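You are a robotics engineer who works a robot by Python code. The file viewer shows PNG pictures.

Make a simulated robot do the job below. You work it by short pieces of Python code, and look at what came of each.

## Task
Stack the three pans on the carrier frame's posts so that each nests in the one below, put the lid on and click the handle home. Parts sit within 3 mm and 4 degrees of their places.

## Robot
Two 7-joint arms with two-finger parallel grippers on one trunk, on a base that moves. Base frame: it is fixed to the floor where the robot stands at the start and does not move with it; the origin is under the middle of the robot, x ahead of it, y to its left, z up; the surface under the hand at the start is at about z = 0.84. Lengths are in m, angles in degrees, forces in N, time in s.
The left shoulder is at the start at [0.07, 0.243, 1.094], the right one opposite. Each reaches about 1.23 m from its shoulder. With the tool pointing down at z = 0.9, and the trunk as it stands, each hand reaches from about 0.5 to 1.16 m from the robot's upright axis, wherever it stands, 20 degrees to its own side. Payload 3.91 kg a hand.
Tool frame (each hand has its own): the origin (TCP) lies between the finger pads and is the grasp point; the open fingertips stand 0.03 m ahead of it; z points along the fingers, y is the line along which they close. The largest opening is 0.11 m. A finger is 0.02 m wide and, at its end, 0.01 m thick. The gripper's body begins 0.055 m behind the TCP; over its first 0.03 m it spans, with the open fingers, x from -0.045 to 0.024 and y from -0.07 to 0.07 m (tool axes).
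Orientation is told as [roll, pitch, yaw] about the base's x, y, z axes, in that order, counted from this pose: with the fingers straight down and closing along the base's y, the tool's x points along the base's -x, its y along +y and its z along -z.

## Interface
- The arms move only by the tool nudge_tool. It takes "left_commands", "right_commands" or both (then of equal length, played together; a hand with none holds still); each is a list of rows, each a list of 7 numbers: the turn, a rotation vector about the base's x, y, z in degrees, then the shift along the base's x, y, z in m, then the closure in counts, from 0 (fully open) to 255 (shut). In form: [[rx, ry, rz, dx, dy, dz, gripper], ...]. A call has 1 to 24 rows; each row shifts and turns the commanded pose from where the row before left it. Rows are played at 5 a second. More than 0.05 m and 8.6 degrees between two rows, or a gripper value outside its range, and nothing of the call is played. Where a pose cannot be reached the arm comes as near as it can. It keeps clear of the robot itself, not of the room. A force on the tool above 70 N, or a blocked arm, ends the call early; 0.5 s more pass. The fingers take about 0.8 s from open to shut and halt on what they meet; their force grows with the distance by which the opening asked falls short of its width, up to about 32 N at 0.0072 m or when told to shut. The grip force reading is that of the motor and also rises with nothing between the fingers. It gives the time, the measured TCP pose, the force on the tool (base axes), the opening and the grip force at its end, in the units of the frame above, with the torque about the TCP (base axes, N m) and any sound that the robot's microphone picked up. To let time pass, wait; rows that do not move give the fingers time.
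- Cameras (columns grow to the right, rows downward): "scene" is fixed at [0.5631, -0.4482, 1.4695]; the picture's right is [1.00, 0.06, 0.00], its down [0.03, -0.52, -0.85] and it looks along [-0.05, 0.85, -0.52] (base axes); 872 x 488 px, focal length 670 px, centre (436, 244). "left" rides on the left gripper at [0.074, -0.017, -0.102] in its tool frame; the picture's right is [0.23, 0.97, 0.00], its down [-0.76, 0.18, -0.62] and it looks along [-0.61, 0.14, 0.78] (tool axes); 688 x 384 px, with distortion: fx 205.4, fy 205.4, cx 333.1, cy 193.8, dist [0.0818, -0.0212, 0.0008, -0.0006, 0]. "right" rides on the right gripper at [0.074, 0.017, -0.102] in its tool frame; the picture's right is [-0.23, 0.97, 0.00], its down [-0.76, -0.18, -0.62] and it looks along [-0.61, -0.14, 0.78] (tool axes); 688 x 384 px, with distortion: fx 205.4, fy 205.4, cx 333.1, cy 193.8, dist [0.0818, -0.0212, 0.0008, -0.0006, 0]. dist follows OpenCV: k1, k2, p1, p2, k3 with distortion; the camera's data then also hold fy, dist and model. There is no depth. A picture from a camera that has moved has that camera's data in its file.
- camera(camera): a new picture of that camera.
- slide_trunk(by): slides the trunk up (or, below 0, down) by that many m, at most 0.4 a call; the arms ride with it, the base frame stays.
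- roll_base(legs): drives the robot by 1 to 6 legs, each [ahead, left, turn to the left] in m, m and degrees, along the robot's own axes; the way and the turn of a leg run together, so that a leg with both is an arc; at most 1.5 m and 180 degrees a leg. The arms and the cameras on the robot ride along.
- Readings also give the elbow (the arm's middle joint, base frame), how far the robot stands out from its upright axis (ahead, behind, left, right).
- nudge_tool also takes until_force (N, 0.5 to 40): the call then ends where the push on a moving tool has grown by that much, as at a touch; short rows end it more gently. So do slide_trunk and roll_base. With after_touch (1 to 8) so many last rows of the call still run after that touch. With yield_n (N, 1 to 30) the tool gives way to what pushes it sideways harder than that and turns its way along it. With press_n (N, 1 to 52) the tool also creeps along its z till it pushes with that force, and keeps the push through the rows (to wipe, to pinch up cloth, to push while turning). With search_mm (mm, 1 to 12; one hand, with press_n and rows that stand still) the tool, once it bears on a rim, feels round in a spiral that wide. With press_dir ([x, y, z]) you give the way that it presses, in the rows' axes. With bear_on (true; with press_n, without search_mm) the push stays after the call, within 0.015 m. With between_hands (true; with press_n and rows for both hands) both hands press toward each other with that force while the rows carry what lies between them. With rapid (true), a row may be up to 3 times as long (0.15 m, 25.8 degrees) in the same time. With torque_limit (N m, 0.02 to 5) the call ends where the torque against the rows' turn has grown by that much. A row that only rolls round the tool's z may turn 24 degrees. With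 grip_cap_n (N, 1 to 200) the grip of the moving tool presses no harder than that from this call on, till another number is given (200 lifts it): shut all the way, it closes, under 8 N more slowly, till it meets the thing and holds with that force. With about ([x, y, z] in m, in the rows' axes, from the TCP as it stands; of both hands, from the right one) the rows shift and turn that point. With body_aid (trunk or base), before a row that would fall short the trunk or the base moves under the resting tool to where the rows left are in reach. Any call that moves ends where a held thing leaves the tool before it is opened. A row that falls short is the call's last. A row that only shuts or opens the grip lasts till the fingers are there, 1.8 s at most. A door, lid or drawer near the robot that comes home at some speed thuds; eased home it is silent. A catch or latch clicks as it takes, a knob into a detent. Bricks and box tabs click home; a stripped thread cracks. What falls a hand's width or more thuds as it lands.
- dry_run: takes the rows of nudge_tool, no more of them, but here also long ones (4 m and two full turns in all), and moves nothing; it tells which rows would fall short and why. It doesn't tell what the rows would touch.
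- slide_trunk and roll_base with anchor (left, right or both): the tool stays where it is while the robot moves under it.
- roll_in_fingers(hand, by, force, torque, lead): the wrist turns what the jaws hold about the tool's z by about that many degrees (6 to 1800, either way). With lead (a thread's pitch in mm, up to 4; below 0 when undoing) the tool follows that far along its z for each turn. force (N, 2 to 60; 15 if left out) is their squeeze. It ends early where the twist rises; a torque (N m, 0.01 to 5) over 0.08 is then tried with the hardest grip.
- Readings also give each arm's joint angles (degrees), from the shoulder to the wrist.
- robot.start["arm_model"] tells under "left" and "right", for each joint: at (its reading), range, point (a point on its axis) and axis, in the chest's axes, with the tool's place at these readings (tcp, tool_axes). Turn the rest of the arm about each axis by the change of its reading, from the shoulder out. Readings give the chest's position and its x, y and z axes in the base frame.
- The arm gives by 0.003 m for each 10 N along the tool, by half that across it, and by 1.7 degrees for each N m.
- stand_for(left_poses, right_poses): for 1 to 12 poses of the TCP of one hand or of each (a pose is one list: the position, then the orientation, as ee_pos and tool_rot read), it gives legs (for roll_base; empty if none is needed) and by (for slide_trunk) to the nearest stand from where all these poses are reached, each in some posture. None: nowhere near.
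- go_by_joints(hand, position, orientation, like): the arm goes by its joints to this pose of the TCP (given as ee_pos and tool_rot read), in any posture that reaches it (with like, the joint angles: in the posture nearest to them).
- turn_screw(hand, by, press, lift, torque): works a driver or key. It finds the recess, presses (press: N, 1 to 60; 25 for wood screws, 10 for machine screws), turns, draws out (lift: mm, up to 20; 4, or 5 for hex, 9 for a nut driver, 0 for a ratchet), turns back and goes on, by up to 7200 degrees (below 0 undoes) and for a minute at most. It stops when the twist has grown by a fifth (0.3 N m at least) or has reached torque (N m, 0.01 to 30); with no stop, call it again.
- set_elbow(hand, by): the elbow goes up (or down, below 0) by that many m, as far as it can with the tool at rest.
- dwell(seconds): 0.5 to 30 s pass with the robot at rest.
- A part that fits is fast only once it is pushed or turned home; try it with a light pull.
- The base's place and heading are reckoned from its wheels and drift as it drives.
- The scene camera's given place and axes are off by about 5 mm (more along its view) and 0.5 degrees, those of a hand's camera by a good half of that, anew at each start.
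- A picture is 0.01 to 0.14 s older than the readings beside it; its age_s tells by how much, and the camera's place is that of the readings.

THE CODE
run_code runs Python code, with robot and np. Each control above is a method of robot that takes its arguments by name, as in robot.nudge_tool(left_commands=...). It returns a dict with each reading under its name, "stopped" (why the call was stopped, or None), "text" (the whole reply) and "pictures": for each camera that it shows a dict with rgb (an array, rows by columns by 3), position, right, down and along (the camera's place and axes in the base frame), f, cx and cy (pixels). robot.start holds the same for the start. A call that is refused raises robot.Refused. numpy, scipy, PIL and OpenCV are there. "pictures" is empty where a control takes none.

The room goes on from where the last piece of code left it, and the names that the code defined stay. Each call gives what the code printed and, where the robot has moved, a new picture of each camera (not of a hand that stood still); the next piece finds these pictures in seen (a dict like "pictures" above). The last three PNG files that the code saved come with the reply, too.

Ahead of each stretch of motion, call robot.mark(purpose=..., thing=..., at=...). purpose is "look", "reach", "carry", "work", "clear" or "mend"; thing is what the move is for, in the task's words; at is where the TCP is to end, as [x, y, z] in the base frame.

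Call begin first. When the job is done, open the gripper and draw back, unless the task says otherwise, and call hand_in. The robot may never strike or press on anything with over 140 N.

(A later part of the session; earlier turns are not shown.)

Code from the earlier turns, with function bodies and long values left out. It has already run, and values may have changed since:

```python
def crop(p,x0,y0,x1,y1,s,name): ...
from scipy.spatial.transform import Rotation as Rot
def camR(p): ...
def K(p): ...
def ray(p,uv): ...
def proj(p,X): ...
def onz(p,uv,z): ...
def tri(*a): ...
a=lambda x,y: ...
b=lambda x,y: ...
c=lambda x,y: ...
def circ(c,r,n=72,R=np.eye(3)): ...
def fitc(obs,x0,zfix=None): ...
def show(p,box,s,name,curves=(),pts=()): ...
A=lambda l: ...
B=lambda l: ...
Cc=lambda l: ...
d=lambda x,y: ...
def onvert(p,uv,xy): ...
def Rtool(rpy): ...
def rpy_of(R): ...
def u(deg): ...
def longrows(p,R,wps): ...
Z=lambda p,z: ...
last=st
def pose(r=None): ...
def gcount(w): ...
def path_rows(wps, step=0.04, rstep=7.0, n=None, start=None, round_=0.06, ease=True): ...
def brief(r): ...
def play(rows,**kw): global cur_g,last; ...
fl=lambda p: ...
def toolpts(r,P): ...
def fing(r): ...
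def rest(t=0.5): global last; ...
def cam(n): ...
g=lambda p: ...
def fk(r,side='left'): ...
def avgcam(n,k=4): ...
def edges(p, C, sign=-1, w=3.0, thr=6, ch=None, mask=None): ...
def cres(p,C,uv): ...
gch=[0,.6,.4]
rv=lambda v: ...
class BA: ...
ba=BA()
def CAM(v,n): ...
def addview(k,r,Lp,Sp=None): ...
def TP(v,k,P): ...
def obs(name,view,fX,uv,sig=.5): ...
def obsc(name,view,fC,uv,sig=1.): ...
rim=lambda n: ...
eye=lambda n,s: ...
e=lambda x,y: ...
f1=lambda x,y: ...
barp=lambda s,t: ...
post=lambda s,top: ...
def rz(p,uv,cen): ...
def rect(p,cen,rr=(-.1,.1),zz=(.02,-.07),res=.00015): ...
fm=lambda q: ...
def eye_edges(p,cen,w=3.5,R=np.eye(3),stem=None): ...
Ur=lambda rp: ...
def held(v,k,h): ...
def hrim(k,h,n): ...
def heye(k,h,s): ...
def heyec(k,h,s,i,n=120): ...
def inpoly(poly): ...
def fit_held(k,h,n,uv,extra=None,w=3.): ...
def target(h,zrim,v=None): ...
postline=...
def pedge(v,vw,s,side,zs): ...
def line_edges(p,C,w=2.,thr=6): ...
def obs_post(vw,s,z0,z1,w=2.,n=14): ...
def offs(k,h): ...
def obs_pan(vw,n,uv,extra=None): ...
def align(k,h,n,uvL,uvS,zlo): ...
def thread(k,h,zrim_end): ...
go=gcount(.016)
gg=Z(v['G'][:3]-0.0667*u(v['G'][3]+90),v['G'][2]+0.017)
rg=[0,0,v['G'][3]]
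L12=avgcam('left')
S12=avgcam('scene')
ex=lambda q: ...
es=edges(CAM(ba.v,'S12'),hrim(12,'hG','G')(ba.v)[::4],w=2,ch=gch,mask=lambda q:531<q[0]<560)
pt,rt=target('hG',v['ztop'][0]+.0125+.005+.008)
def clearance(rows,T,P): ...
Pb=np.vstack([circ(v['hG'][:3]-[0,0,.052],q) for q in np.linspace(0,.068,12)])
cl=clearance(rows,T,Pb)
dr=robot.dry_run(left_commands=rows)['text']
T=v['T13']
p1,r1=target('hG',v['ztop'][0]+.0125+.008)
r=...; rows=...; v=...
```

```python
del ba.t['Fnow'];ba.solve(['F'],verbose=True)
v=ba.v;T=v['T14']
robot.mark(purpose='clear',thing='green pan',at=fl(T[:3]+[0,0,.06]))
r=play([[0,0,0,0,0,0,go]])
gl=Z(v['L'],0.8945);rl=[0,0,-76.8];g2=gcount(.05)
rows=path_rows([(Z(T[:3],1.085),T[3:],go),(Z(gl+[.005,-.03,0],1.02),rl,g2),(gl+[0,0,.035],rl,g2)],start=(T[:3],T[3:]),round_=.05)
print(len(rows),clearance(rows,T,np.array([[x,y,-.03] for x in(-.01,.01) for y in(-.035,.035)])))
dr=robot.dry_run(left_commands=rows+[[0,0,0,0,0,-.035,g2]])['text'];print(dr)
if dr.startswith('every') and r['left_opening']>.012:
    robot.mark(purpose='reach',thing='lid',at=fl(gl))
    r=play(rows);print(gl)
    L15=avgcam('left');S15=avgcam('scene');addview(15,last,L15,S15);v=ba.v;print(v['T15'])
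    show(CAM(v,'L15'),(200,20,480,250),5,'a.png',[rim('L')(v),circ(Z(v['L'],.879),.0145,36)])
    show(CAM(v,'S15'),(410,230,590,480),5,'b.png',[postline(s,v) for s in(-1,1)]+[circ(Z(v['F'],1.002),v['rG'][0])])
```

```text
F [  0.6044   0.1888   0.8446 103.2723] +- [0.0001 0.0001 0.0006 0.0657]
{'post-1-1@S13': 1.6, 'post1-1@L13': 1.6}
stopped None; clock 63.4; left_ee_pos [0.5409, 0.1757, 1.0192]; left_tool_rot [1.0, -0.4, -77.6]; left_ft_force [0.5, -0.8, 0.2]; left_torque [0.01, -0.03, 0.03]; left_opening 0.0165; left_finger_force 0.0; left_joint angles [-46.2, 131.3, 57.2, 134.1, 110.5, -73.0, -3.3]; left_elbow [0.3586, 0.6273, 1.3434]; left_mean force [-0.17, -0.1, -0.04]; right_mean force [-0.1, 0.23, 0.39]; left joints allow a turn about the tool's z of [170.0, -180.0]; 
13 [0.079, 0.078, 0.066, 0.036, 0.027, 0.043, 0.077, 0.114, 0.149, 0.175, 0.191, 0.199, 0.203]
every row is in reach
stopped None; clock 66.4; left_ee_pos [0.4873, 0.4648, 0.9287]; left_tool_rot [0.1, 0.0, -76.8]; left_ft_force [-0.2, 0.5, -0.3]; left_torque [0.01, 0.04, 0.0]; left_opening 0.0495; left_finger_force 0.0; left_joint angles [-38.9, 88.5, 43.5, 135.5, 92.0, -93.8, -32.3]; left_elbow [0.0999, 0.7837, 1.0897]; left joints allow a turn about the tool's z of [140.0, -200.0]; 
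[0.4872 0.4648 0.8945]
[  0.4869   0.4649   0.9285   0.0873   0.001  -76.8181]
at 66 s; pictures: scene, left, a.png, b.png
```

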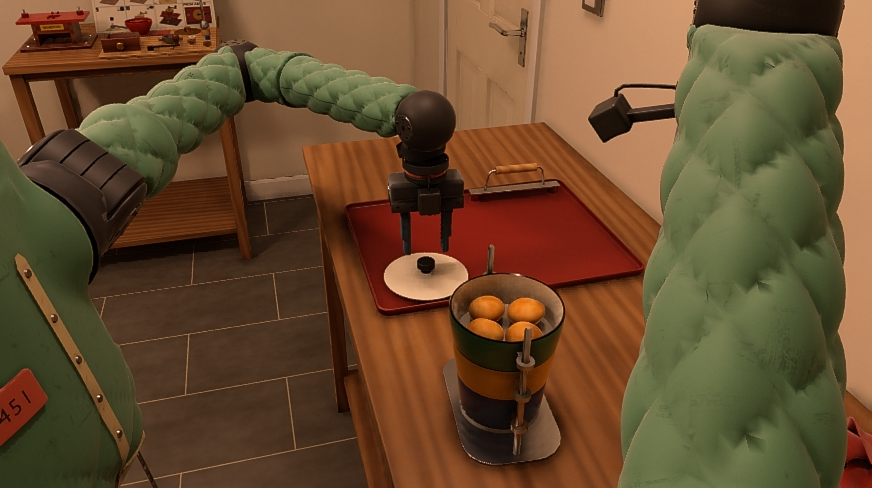

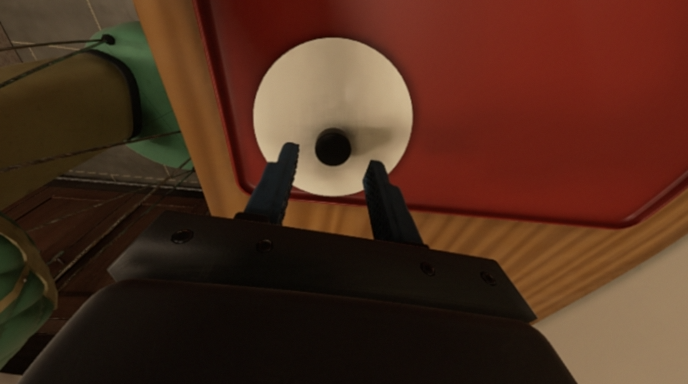

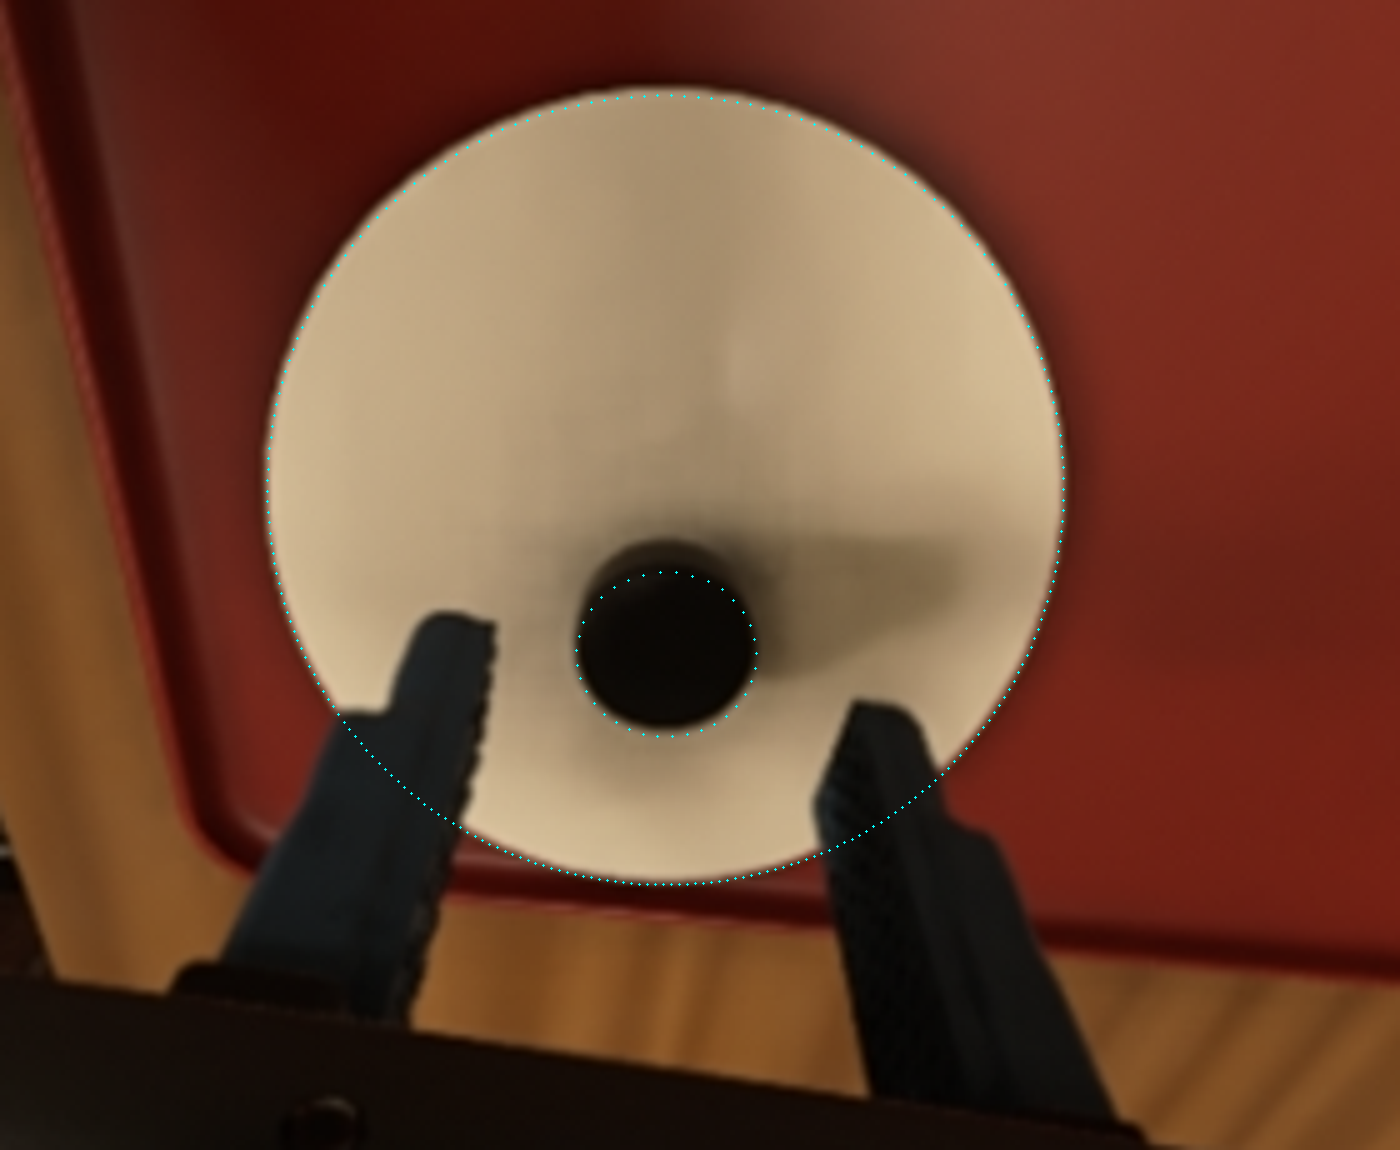

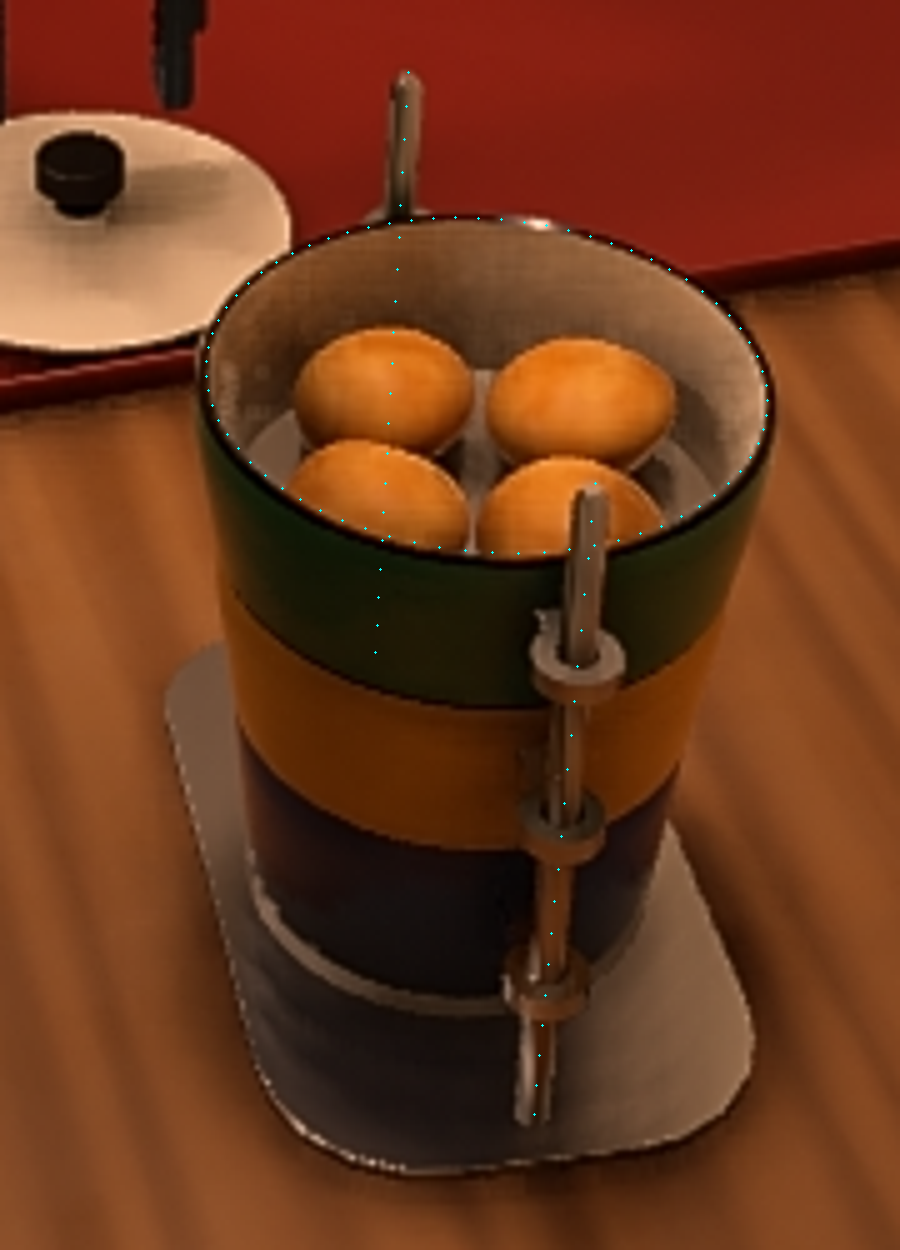

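```python
el=edges(CAM(ba.v,'L15'),rim('L')(ba.v)[::4],ch=gch,mask=lambda q:q[1]>155 and (q[0]<300 or q[0]>357));obsc('rimL','L15',rim('L'),el)
ba.add('G2',[*ba.v['F'][:2],1.0015],[.001,.001,.001])
g2rim=lambda v:circ(v['G2'],v['rG'][0],240)
obsc('rimG2','S15',g2rim,edges(CAM(ba.v,'S15'),g2rim(ba.v)[::3],ch=gch,w=2,mask=lambda q:520<q[0]<536 or (q[1]<285 and 505<q[0]<525)))
ba.solve(['T15','G2'])
v=ba.v;T=v['T15']
r=play(path_rows([(gl,rl,gcount(.042))],step=.01,start=(T[:3],T[3:])))
if not r['stopped'] and r['left_ft_force'][2]<5:
    r=play([[0,0,0,0,0,0,255]])
    if r['left_finger_force']>10 and .024<r['left_opening']<.032:
        Lg=avgcam('left',2);addview(16,last,Lg);T=ba.v['T16']
        pl_=Z(v['G2'],1.062)
        rows=path_rows([(Z(T[:3],.95),rl,255),(Z(T[:3]+[.03,-.08,0],1.115),rl,255),(Z(pl_,1.118),rl,255),(pl_,rl,255)],step=.035,start=(T[:3],T[3:]),round_=.05)
        cl=clearance(rows,T,np.vstack([circ([0,0,-.051],q) for q in np.linspace(0,.0695,12)]));print(len(rows),cl)
        dr=robot.dry_run(left_commands=rows)['text'];print(dr)
        if dr.startswith('every') and min(cl)>.012:
            robot.mark(purpose='carry',thing='lid',at=fl(Z(pl_,1.047)))
            r=play(rows);r=rest()
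L17=avgcam('left');S17=avgcam('scene');addview(17,last,L17,S17);ba.add('hL',[0,0,-.0425,0,0,0],[.002,.001,.001,2,2,.1]);v=ba.v
cs=[hrim(17,'hL','L')(v),g2rim(v)[::4]]+[postline(s,v) for s in(-1,1)]
show(CAM(v,'L17'),(200,0,480,230),5,'a.png',cs);show(CAM(v,'S17'),(430,210,590,380),7,'b.png',cs)
```

```text
T15 [  0.4874   0.4644   0.9289   0.0932  -0.0095 -76.8181] +- [0.0002 0.0002 0.0004 0.0983 0.0982 0.1   ]
G2 [0.6046 0.1887 1.0009] +- [0.0002 0.0008 0.0006]
{}
stopped None; clock 67.9; left_ee_pos [0.4878, 0.4653, 0.8934]; left_tool_rot [-0.2, 0.0, -76.8]; left_ft_force [0.4, 0.0, -0.6]; left_torque [-0.01, 0.01, -0.03]; left_opening 0.0421; left_finger_force 0.0; left_joint angles [-40.5, 88.2, 40.5, 135.5, 88.7, -90.7, -32.6]; left_elbow [0.0963, 0.7849, 1.0823]; left joints allow a turn about the tool's z of [140.0, -200.0]; 
stopped None; clock 68.8; left_ee_pos [0.4875, 0.4655, 0.8939]; left_tool_rot [-0.1, -0.3, -76.8]; left_ft_force [-1.1, 0.0, 0.6]; left_torque [0.01, -0.05, 0.05]; left_opening 0.0284; left_finger_force 32.5; left_joint angles [-40.5, 88.2, 40.5, 135.4, 88.7, -90.7, -32.6]; left_elbow [0.0985, 0.7836, 1.0826]; left_mean force [-0.28, -0.12, 0.29]; right_mean force [0.25, -0.09, 0.33]; left joints allow a turn about the tool's z of [140.0, -200.0]; 
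17 [0.148, 0.148, 0.142, 0.127, 0.111, 0.096, 0.08, 0.062, 0.043, 0.031, 0.031, 0.032, 0.032, 0.03, 0.017, 0.013, 0.013]
every row is in reach
stopped None; clock 72.6; left_ee_pos [0.6045, 0.1892, 1.0622]; left_tool_rot [-0.1, 0.2, -76.8]; left_ft_force [-0.3, -0.5, -1.2]; left_torque [0.0, 0.03, 0.0]; left_opening 0.0284; left_finger_force 31.7; left_joint angles [-45.2, 132.6, 57.6, 124.6, 115.4, -77.3, -11.1]; left_elbow [0.3579, 0.6212, 1.3498]; left joints allow a turn about the tool's z of [160.0, -190.0]; 
stopped None; clock 73.1; left_ee_pos [0.6048, 0.1894, 1.0623]; left_tool_rot [-0.2, 0.2, -76.8]; left_ft_force [-0.2, 0.4, -1.4]; left_torque [0.02, 0.0, 0.0]; left_opening 0.0284; left_finger_force 32.2; left_joint angles [-45.2, 132.6, 57.6, 124.5, 115.4, -77.3, -11.1]; left_elbow [0.3621, 0.6202, 1.3541]; left_mean force [0.08, 0.13, -0.95]; right_mean force [-0.33, -0.21, -0.16];
at 73 s; pictures: scene, left, a.png, b.png
```

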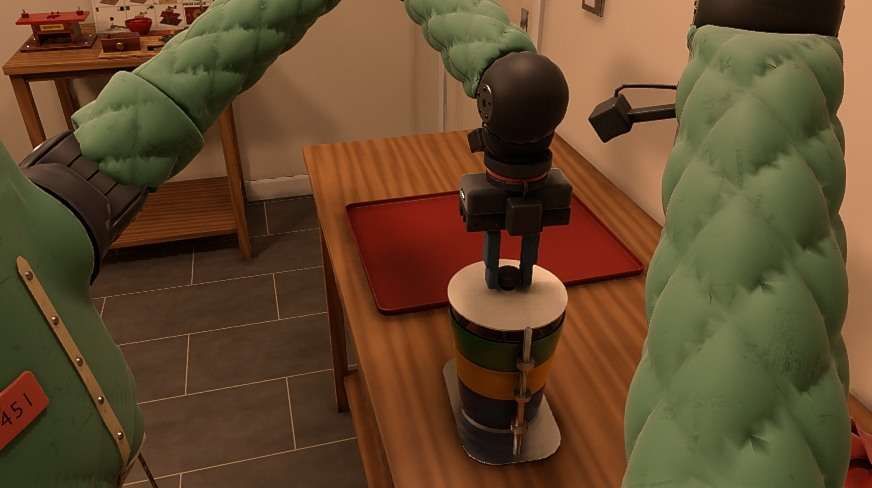

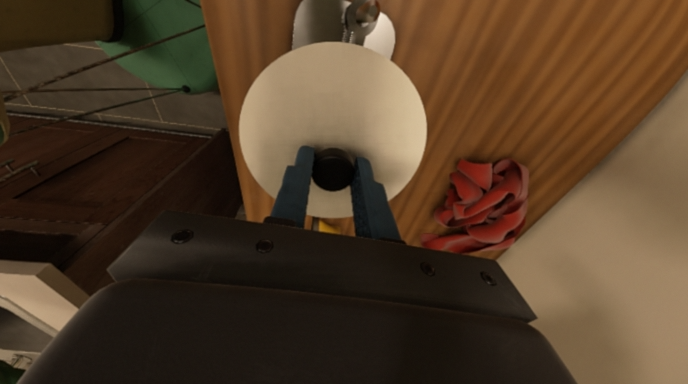

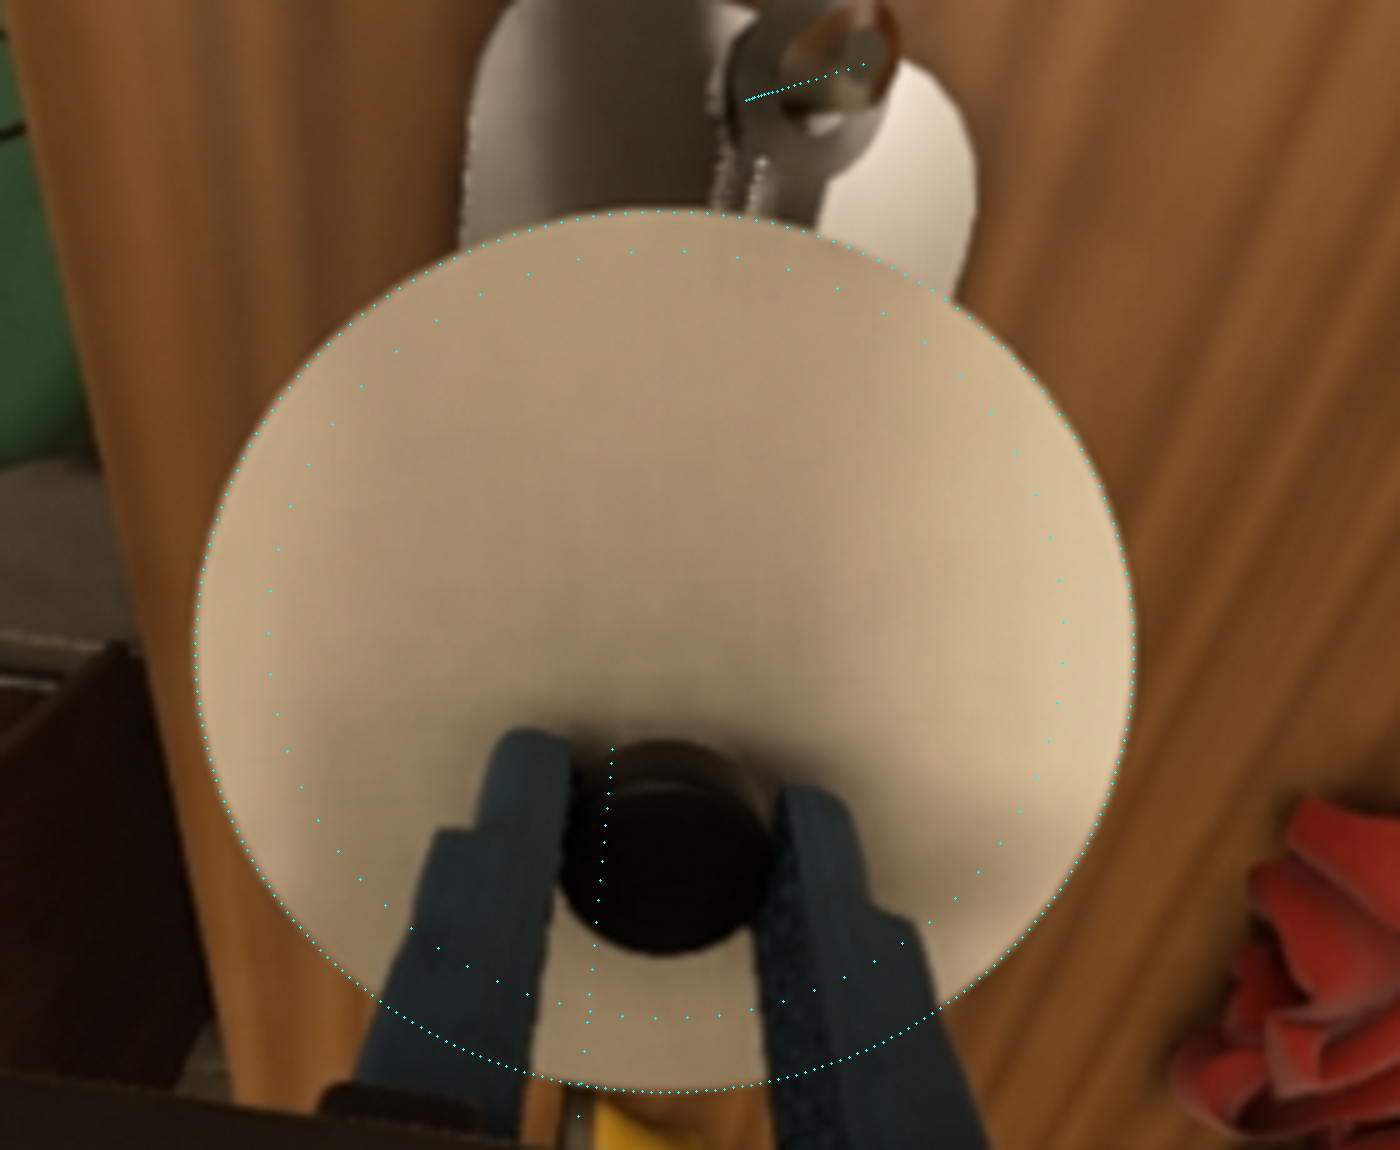

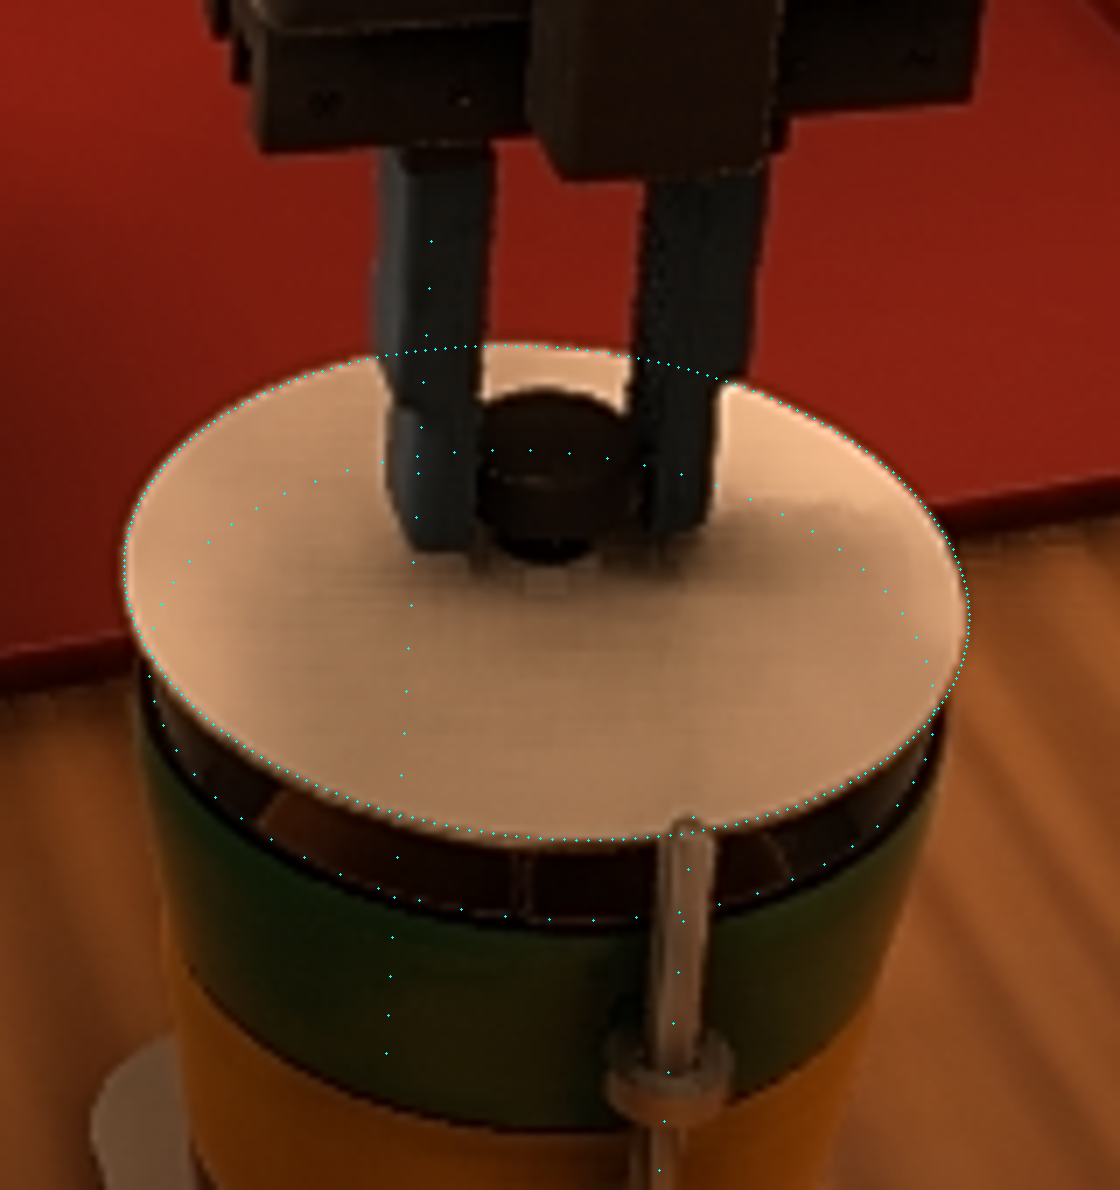

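```python
v=ba.v
obsc('hrim','L17',hrim(17,'hL','L'),edges(CAM(v,'L17'),hrim(17,'hL','L')(v)[::4],ch=gch,mask=lambda q:q[1]>190 or (q[1]<65 and q[0]>340)))
obsc('hrim','S17',hrim(17,'hL','L'),edges(CAM(v,'S17'),hrim(17,'hL','L')(v)[::4],ch=gch,w=2,mask=lambda q:(q[1]<280 and 480<q[0]<540) or 520<q[0]<536))
obs('pt1','L17',post(1,1),(200+866/5-.5,55/5-.5),.7)
ba.solve(['hL','T17'])
v=ba.v;c_,R=held(v,17,'hL');print(c_,Rot.from_matrix(R).as_euler('xyz',degrees=True));dxy=(v['G2']-c_)[:2];print(dxy)
if np.abs(dxy).max()<.002:
    rows=[[0,0,0,float(dxy[0]),float(dxy[1]),-.003,255]]+[[0,0,0,0,0,-.002,255]]*11
    r=play(rows,until_force=10);r=rest()
    L18=avgcam('left');S18=avgcam('scene');addview(18,last,L18,S18);v=ba.v;print(held(v,18,'hL')[0])
    show(CAM(v,'S18'),(430,210,590,380),7,'b.png',[circ(v['G2']+[0,0,.003],v['rL'][0])])
```

```text
hL [-0.0002 -0.0002 -0.0424  0.1419  0.5971 -0.0001] +- [0.0002 0.0002 0.0003 0.3085 0.3337 0.1   ]
T17 [  0.6042   0.1885   1.0622  -0.1912   0.2747 -76.8454] +- [0.0002 0.0003 0.0005 0.0983 0.0993 0.0976]
{}
[0.6038 0.1888 1.0198] [ -0.0494   0.8718 -76.8475]
[ 0.0008 -0.0001]
stopped stopped in row 10 (left hand): the force on the tool changed by as much as was asked; the commanded pose now lies on the row's line, as far along as the tool got; clock 75.7; left_ee_pos [0.6044, 0.1892, 1.0461]; left_tool_rot [-0.2, 0.3, -76.7]; left_ft_force [1.5, 0.4, 2.4]; left_torque [0.01, -0.04, -0.04]; left_opening 0.0284; left_finger_force 32.1; left_joint angles [-45.9, 132.8, 56.6, 125.0, 114.2, -75.9, -10.7]; left_elbow [0.3646, 0.6206, 1.3522]; left joints allow a turn about the tool's z of [160.0, -190.0]; stopped in row 10 (left hand) the force on the tool changed by as much as was asked; the commanded pose now lies on the row's line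, as far along as the tool got; 
stopped None; clock 76.2; left_ee_pos [0.6045, 0.1892, 1.0461]; left_tool_rot [-0.1, 0.3, -77.0]; left_ft_force [0.5, 0.6, 1.8]; left_torque [-0.02, -0.02, 0.04]; left_opening 0.0284; left_finger_force 31.6; left_joint angles [-45.9, 132.8, 56.6, 125.0, 114.2, -75.9, -10.8]; left_elbow [0.3646, 0.6206, 1.3522]; left_mean force [0.19, -0.02, 1.96]; right_mean force [0.22, 0.1, 0.05]; 
[0.6049 0.1894 1.0041]
at 76 s; pictures: scene, left, b.png
```

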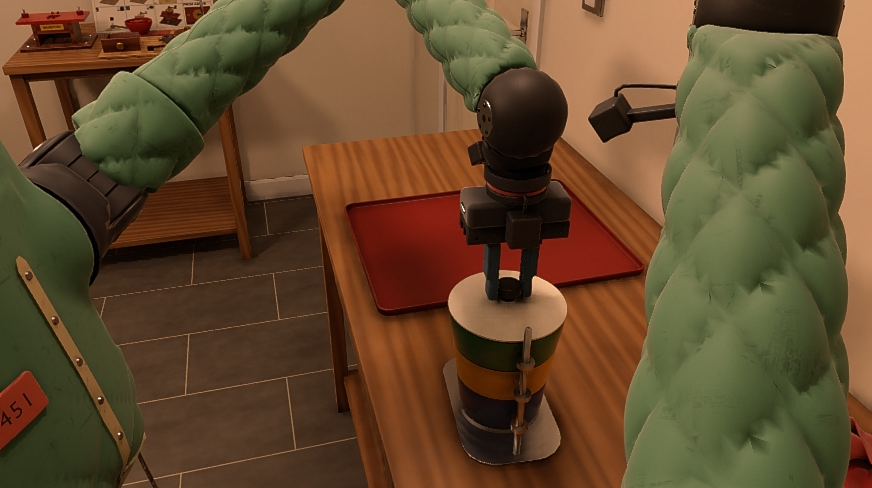

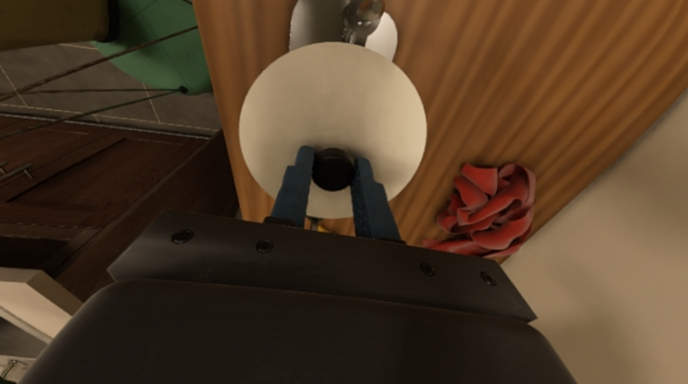

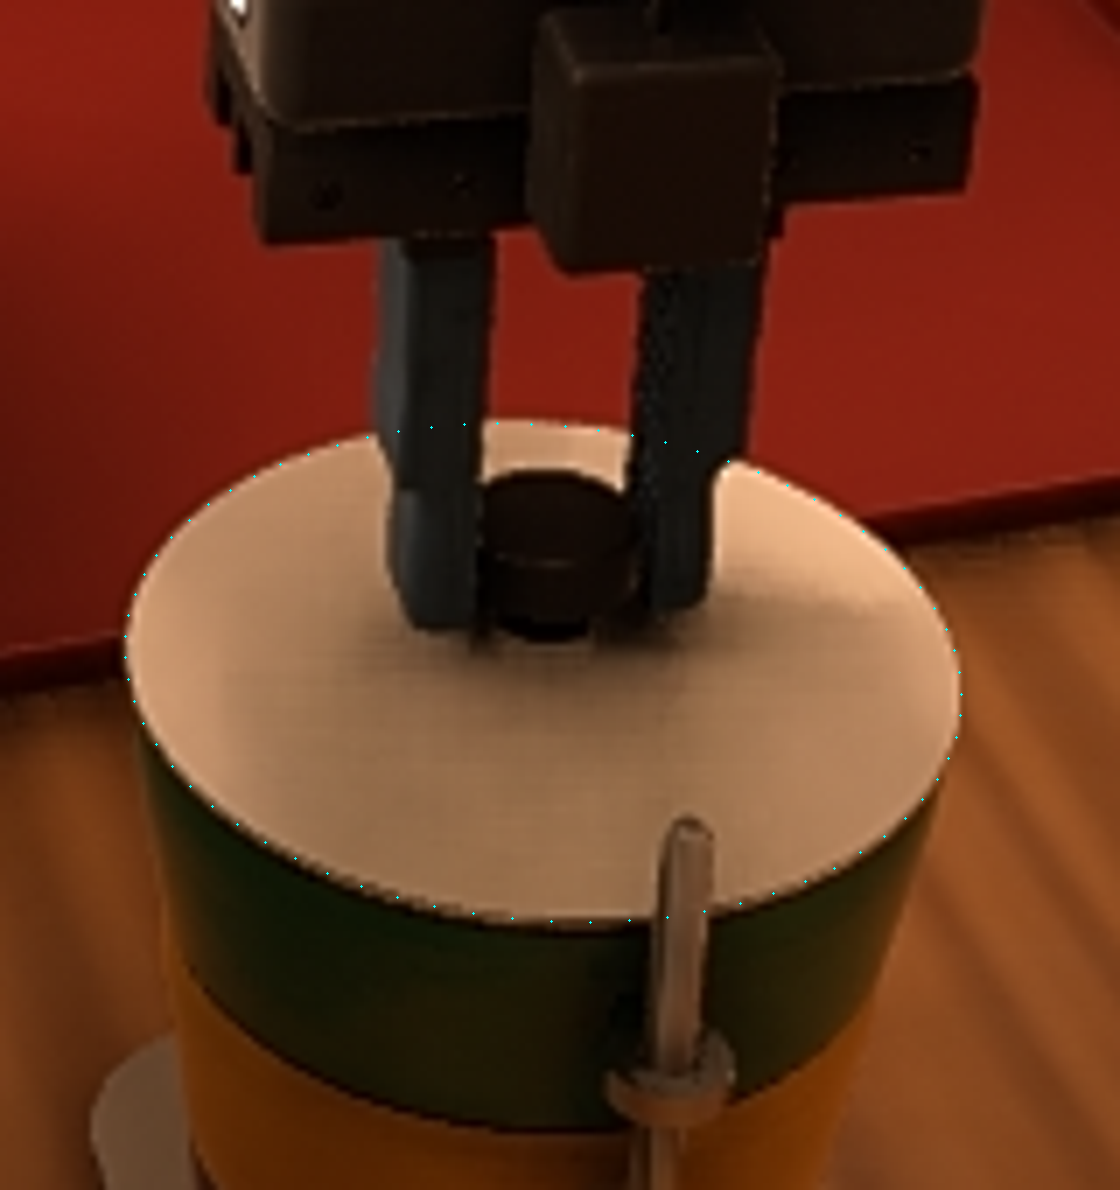

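```python
h_=lambda x,y:(460+x/13-.5,150+y/13-.5)
for s,t,uv in[(-1,1,h_(112,514)),(-1,-1,h_(143,577)),(1,1,h_(1250,399)),(1,-1,h_(1304,465))]: obs('bar%d%d'%(s,t),'S7',barp(s,t),uv,.5)
ba.solve(['Hd','bar'])
v=ba.v
w1=tri((CAM(v,'S7'),h_(470,264)),(CAM(v,'L2'),(150+1352/3-.5,444/3-.5)));w2=tri((CAM(v,'S7'),h_(1002,218)),(CAM(v,'L2'),(150+1026/3-.5,710/3-.5)));print(w1,w2,(w1[0]+w2[0])/2)
T=v['T18'];g3=gcount(.044)
robot.mark(purpose='clear',thing='lid',at=fl(T[:3]+[0,0,.06]))
r=play([[0,0,0,0,0,0,g3]])
gh=v['Hd'][:3]+[0,0,.0315];rh=[0,0,v['Hd'][3]]
rows=path_rows([(Z(T[:3],1.115),T[3:],g3),(Z(T[:3]+[.01,.18,0],1.115),[0,0,-47],g3),(Z(gh+[0,-.03,0],1.02),rh,g3),(gh+[0,0,.06],rh,g3)],start=(T[:3],T[3:]),round_=.05)
print(len(rows),clearance(rows,T,np.array([[x,y,-.03] for x in(-.01,.01) for y in(-.03,0,.03)])))
dr=robot.dry_run(left_commands=rows+[[0,0,0,0,0,-.06,g2]])['text'];print(dr)
if dr.startswith('every') and r['left_opening']>.038:
    robot.mark(purpose='reach',thing='handle',at=fl(gh))
    r=play(rows);print(gh,rh)
    L19=avgcam('left');S19=avgcam('scene');addview(19,last,L19,S19);v=ba.v;print(v['T19'])
    show(CAM(v,'L19'),(230,0,450,240),5,'a.png',[[barp(s,t)(v) for s in(-1,1) for t in(-1,1)]])
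    show(CAM(v,'S19'),(410,230,590,480),5,'b.png',[postline(s,v) for s in(-1,1)]+[circ(v['G2']+[0,0,.003],v['rL'][0])])
```

```text
Hd [ 0.6418  0.7778  0.8623 16.6441] +- [0.0003 0.0008 0.0006 0.2653]
bar [0.0937 0.0107] +- [0.0004 0.0003]
{}
(array([0.6023, 0.7641, 0.9057]), array([0.0002, 0.0002])) (array([0.6851, 0.7975, 0.9005]), array([0.0003, 0.0003])) [0.6437 0.7808 0.9031]
stopped None; clock 76.9; left_ee_pos [0.6052, 0.1891, 1.0458]; left_tool_rot [-0.2, 0.2, -77.0]; left_ft_force [0.3, 0.8, 0.2]; left_torque [0.0, -0.01, -0.02]; left_opening 0.0442; left_finger_force 0.0; left_joint angles [-46.0, 132.8, 56.6, 125.0, 114.2, -75.8, -10.8]; left_elbow [0.3646, 0.6206, 1.3522]; left_mean force [-0.29, 0.38, 0.82]; right_mean force [-0.08, -0.23, -0.13]; left joints allow a turn about the tool's z of [160.0, -190.0]; 
20 [0.073, 0.076, 0.075, 0.058, 0.051, 0.056, 0.079, 0.109, 0.142, 0.177, 0.214, 0.252, 0.292, 0.33, 0.367, 0.405, 0.44, 0.464, 0.474, 0.48]
every row is in reach
stopped None; clock 81.3; left_ee_pos [0.6429, 0.7793, 0.9553]; left_tool_rot [0.3, 0.2, 16.8]; left_ft_force [-0.2, -0.4, -0.3]; left_torque [0.02, 0.01, 0.01]; left_opening 0.0442; left_finger_force 0.1; left_joint angles [-33.2, 95.0, 35.2, 92.1, 93.8, -91.5, 21.8]; left_elbow [0.1343, 0.7793, 1.1371]; left joints allow a turn about the tool's z of [190.0, -150.0]; 
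[0.6418 0.7778 0.8938] [0, 0, np.float64(16.644122779542)]
[ 0.6433  0.7784  0.955   0.3143  0.1966 16.7987]
at 81 s; pictures: scene, left, a.png, b.png
```

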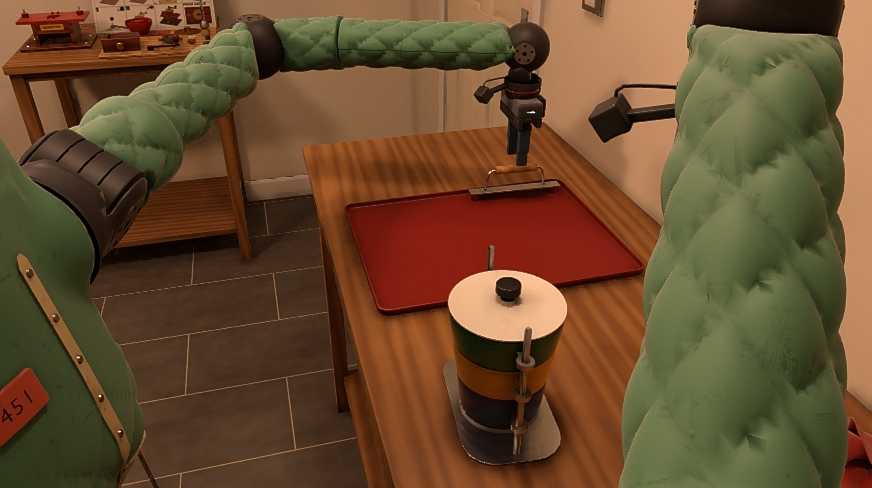

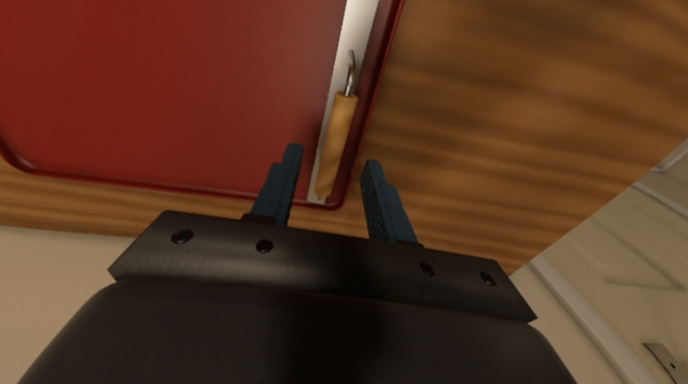

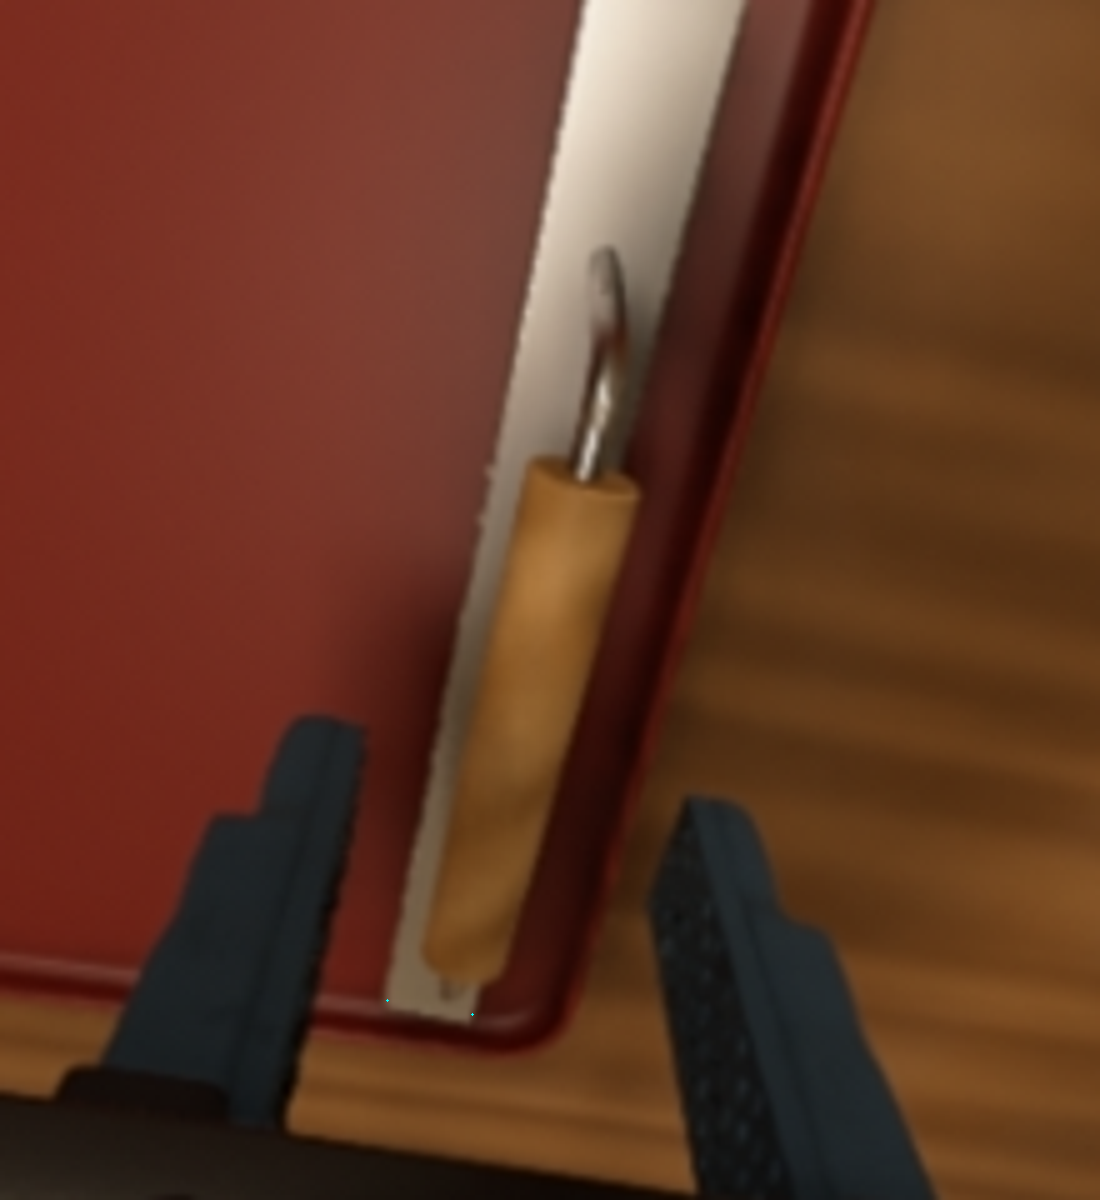

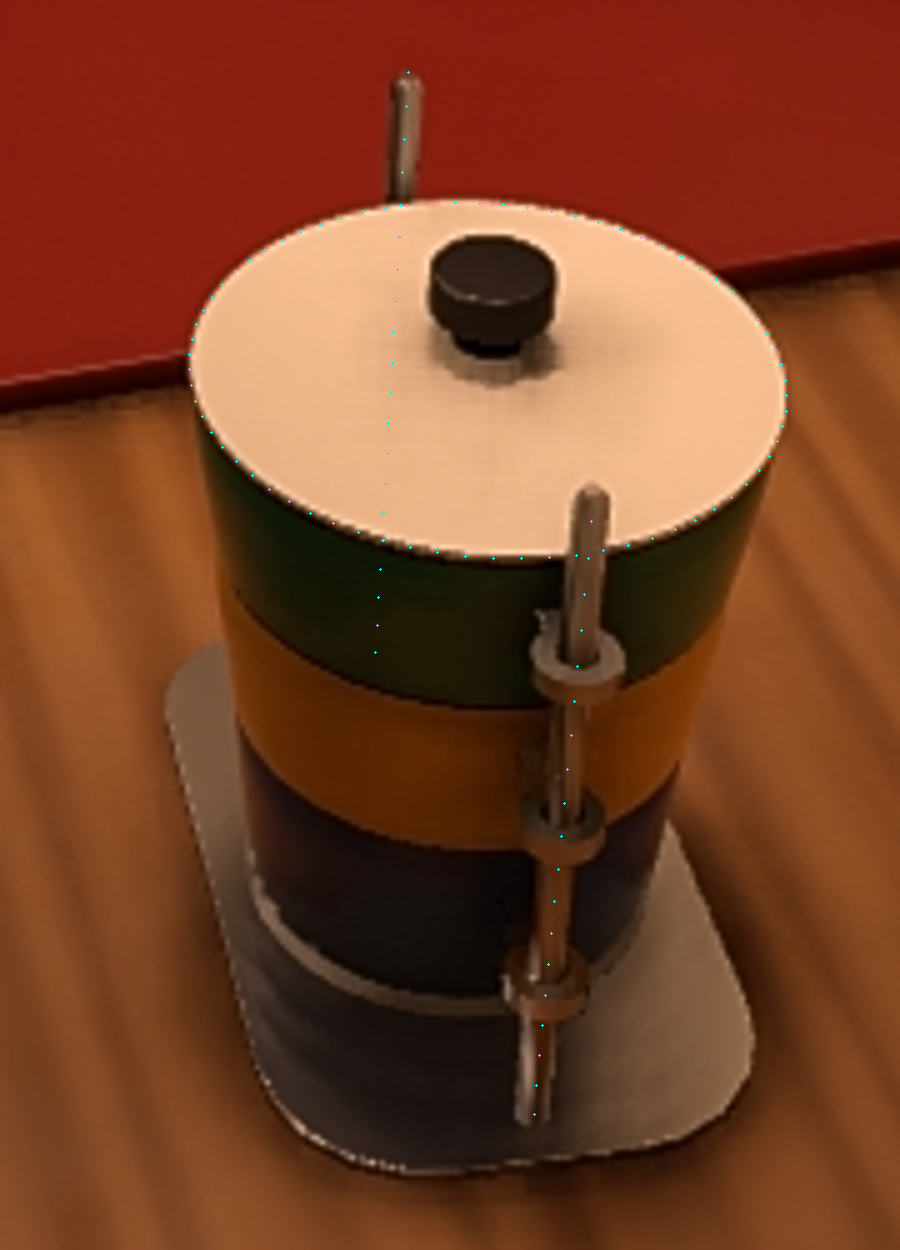

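```python
ba.add('wood',[.041,.008,.0435],[.003,.001,.003]) # height over bar, radius, half length
def hframe(v,key):
    if key is None: return v['Hd'][:3],Ur([0,0,v['Hd'][3]])
    return held(v,*key)
def hp(key,f): 
    def g_(v): c_,R=hframe(v,key);return c_+np.array(f(v))@R.T
    return g_
def baredge(key,t,x0,x1,n): return hp(key,lambda v:[[x,t*v['bar'][1],0] for x in np.linspace(x0,x1,n)])
def barend(key,s,w,n): return hp(key,lambda v:[[s*v['bar'][0],y,0] for y in np.linspace(-w,w,n)])
def woodedge(key,vw,side,x0,x1,n):
    def g_(v):
        c_,R=hframe(v,key);o=(CAM(v,vw)['position']-c_)@R;hw,rw,_=v['wood'];dv=np.array([0,hw])-o[1:];D=np.linalg.norm(dv);dv/=D
        nn=side*np.array([dv[1],-dv[0]])*np.sqrt(1-(rw/D)**2)-dv*rw/D
        return c_+np.array([[x,rw*nn[0],hw+rw*nn[1]] for x in np.linspace(x0,x1,n)])@R.T
    return g_
def obs_line(name,vw,short,long,w=2.5,sig=.8):
    e_=line_edges(CAM(ba.v,vw),short(ba.v),w)
    if len(e_): obsc(name,vw,long,e_,sig)
    return e_
k_=lambda x,y:(230+x/5-.5,y/5-.5)
obs('bar1-1','L19',barp(1,-1),k_(384,1008),.6);obs('bar11','L19',barp(1,1),k_(472,1023),.6)
wend=lambda key,s:hp(key,lambda v:[s*v['wood'][2],0,v['wood'][0]])
obs('w-','L19',wend(None,-1),k_(585,477),.6);obs('w-','S7',wend(None,-1),h_(470,264),.4);obs('w+','S7',wend(None,1),h_(1002,218),.4);obs('w-','L2',wend(None,-1),(150+1354/3-.5,443/3-.5),1);obs('w-','L1',wend(None,-1),f1(1372,353),1)
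ba.solve(['Hd','bar','wood','T19'],verbose=False)
PT={}
for it in range(2):
    for vw in('L19','L2','L1','L11','S7'):
        PT[vw]=[obs_line('wood%d'%s,vw,woodedge(None,vw,s,-.035,.035,8),woodedge(None,vw,s,-.05,.05,40),sig=1.2) for s in(-1,1)]
    for vw,t,x0,x1 in(('L19',-1,-.08,.085),('L19',1,-.08,-.045),('L2',1,-.085,-.02),('L1',1,-.085,.04),('L11',1,-.085,.04)):
        PT[vw].append(obs_line('be%d'%t,vw,baredge(None,t,x0,x1,10),baredge(None,t,-.1,.1,60)))
    ba.solve(None if it else ['Hd','bar','wood','T19'],verbose=['Hd','bar','wood','T19','F','ztop','sc','hc'] if it else False)
v=ba.v
cs=lambda key,vw:[baredge(key,t,-v['bar'][0],v['bar'][0],30)(v) for t in(-1,1)]+[woodedge(key,vw,s,-v['wood'][2],v['wood'][2],15)(v) for s in(-1,1)]
show(CAM(v,'L19'),(230,0,450,240),5,'a.png',cs(None,'L19'),np.vstack(PT['L19']))
show(CAM(v,'L11'),(480,160,660,310),8,'b.png',cs(None,'L11'),np.vstack(PT['L11']))
```

```text
sc [-0.0022  0.0004  0.0023 -0.0129 -0.31    0.1219] +- [0.0012 0.0016 0.0016 0.0625 0.0664 0.0715]
hc [ 0.0013  0.0003  0.0001 -0.1048 -0.1542  0.2495] +- [0.0004 0.0003 0.0006 0.082  0.0685 0.0958]
Hd [ 0.6427  0.7784  0.8622 16.5099] +- [0.0006 0.0007 0.0008 0.1662]
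bar [0.0939 0.0108] +- [0.0004 0.0001]
F [  0.6045   0.189    0.8444 103.3042] +- [0.0005 0.0005 0.001  0.1081]
ztop [1.0346] +- [0.0008]
T19 [ 0.6423  0.7783  0.9546  0.3494  0.222  16.8095] +- [0.0007 0.0006 0.0008 0.0999 0.1002 0.0942]
wood [0.0414 0.008  0.0427] +- [0.0003 0.0001 0.0004]
{'eyeG-1@L0': 1.5, 'bar-11@L2': 1.5, 'post-1-1@S13': 1.4}
at 81 s; pictures: a.png, b.png
```

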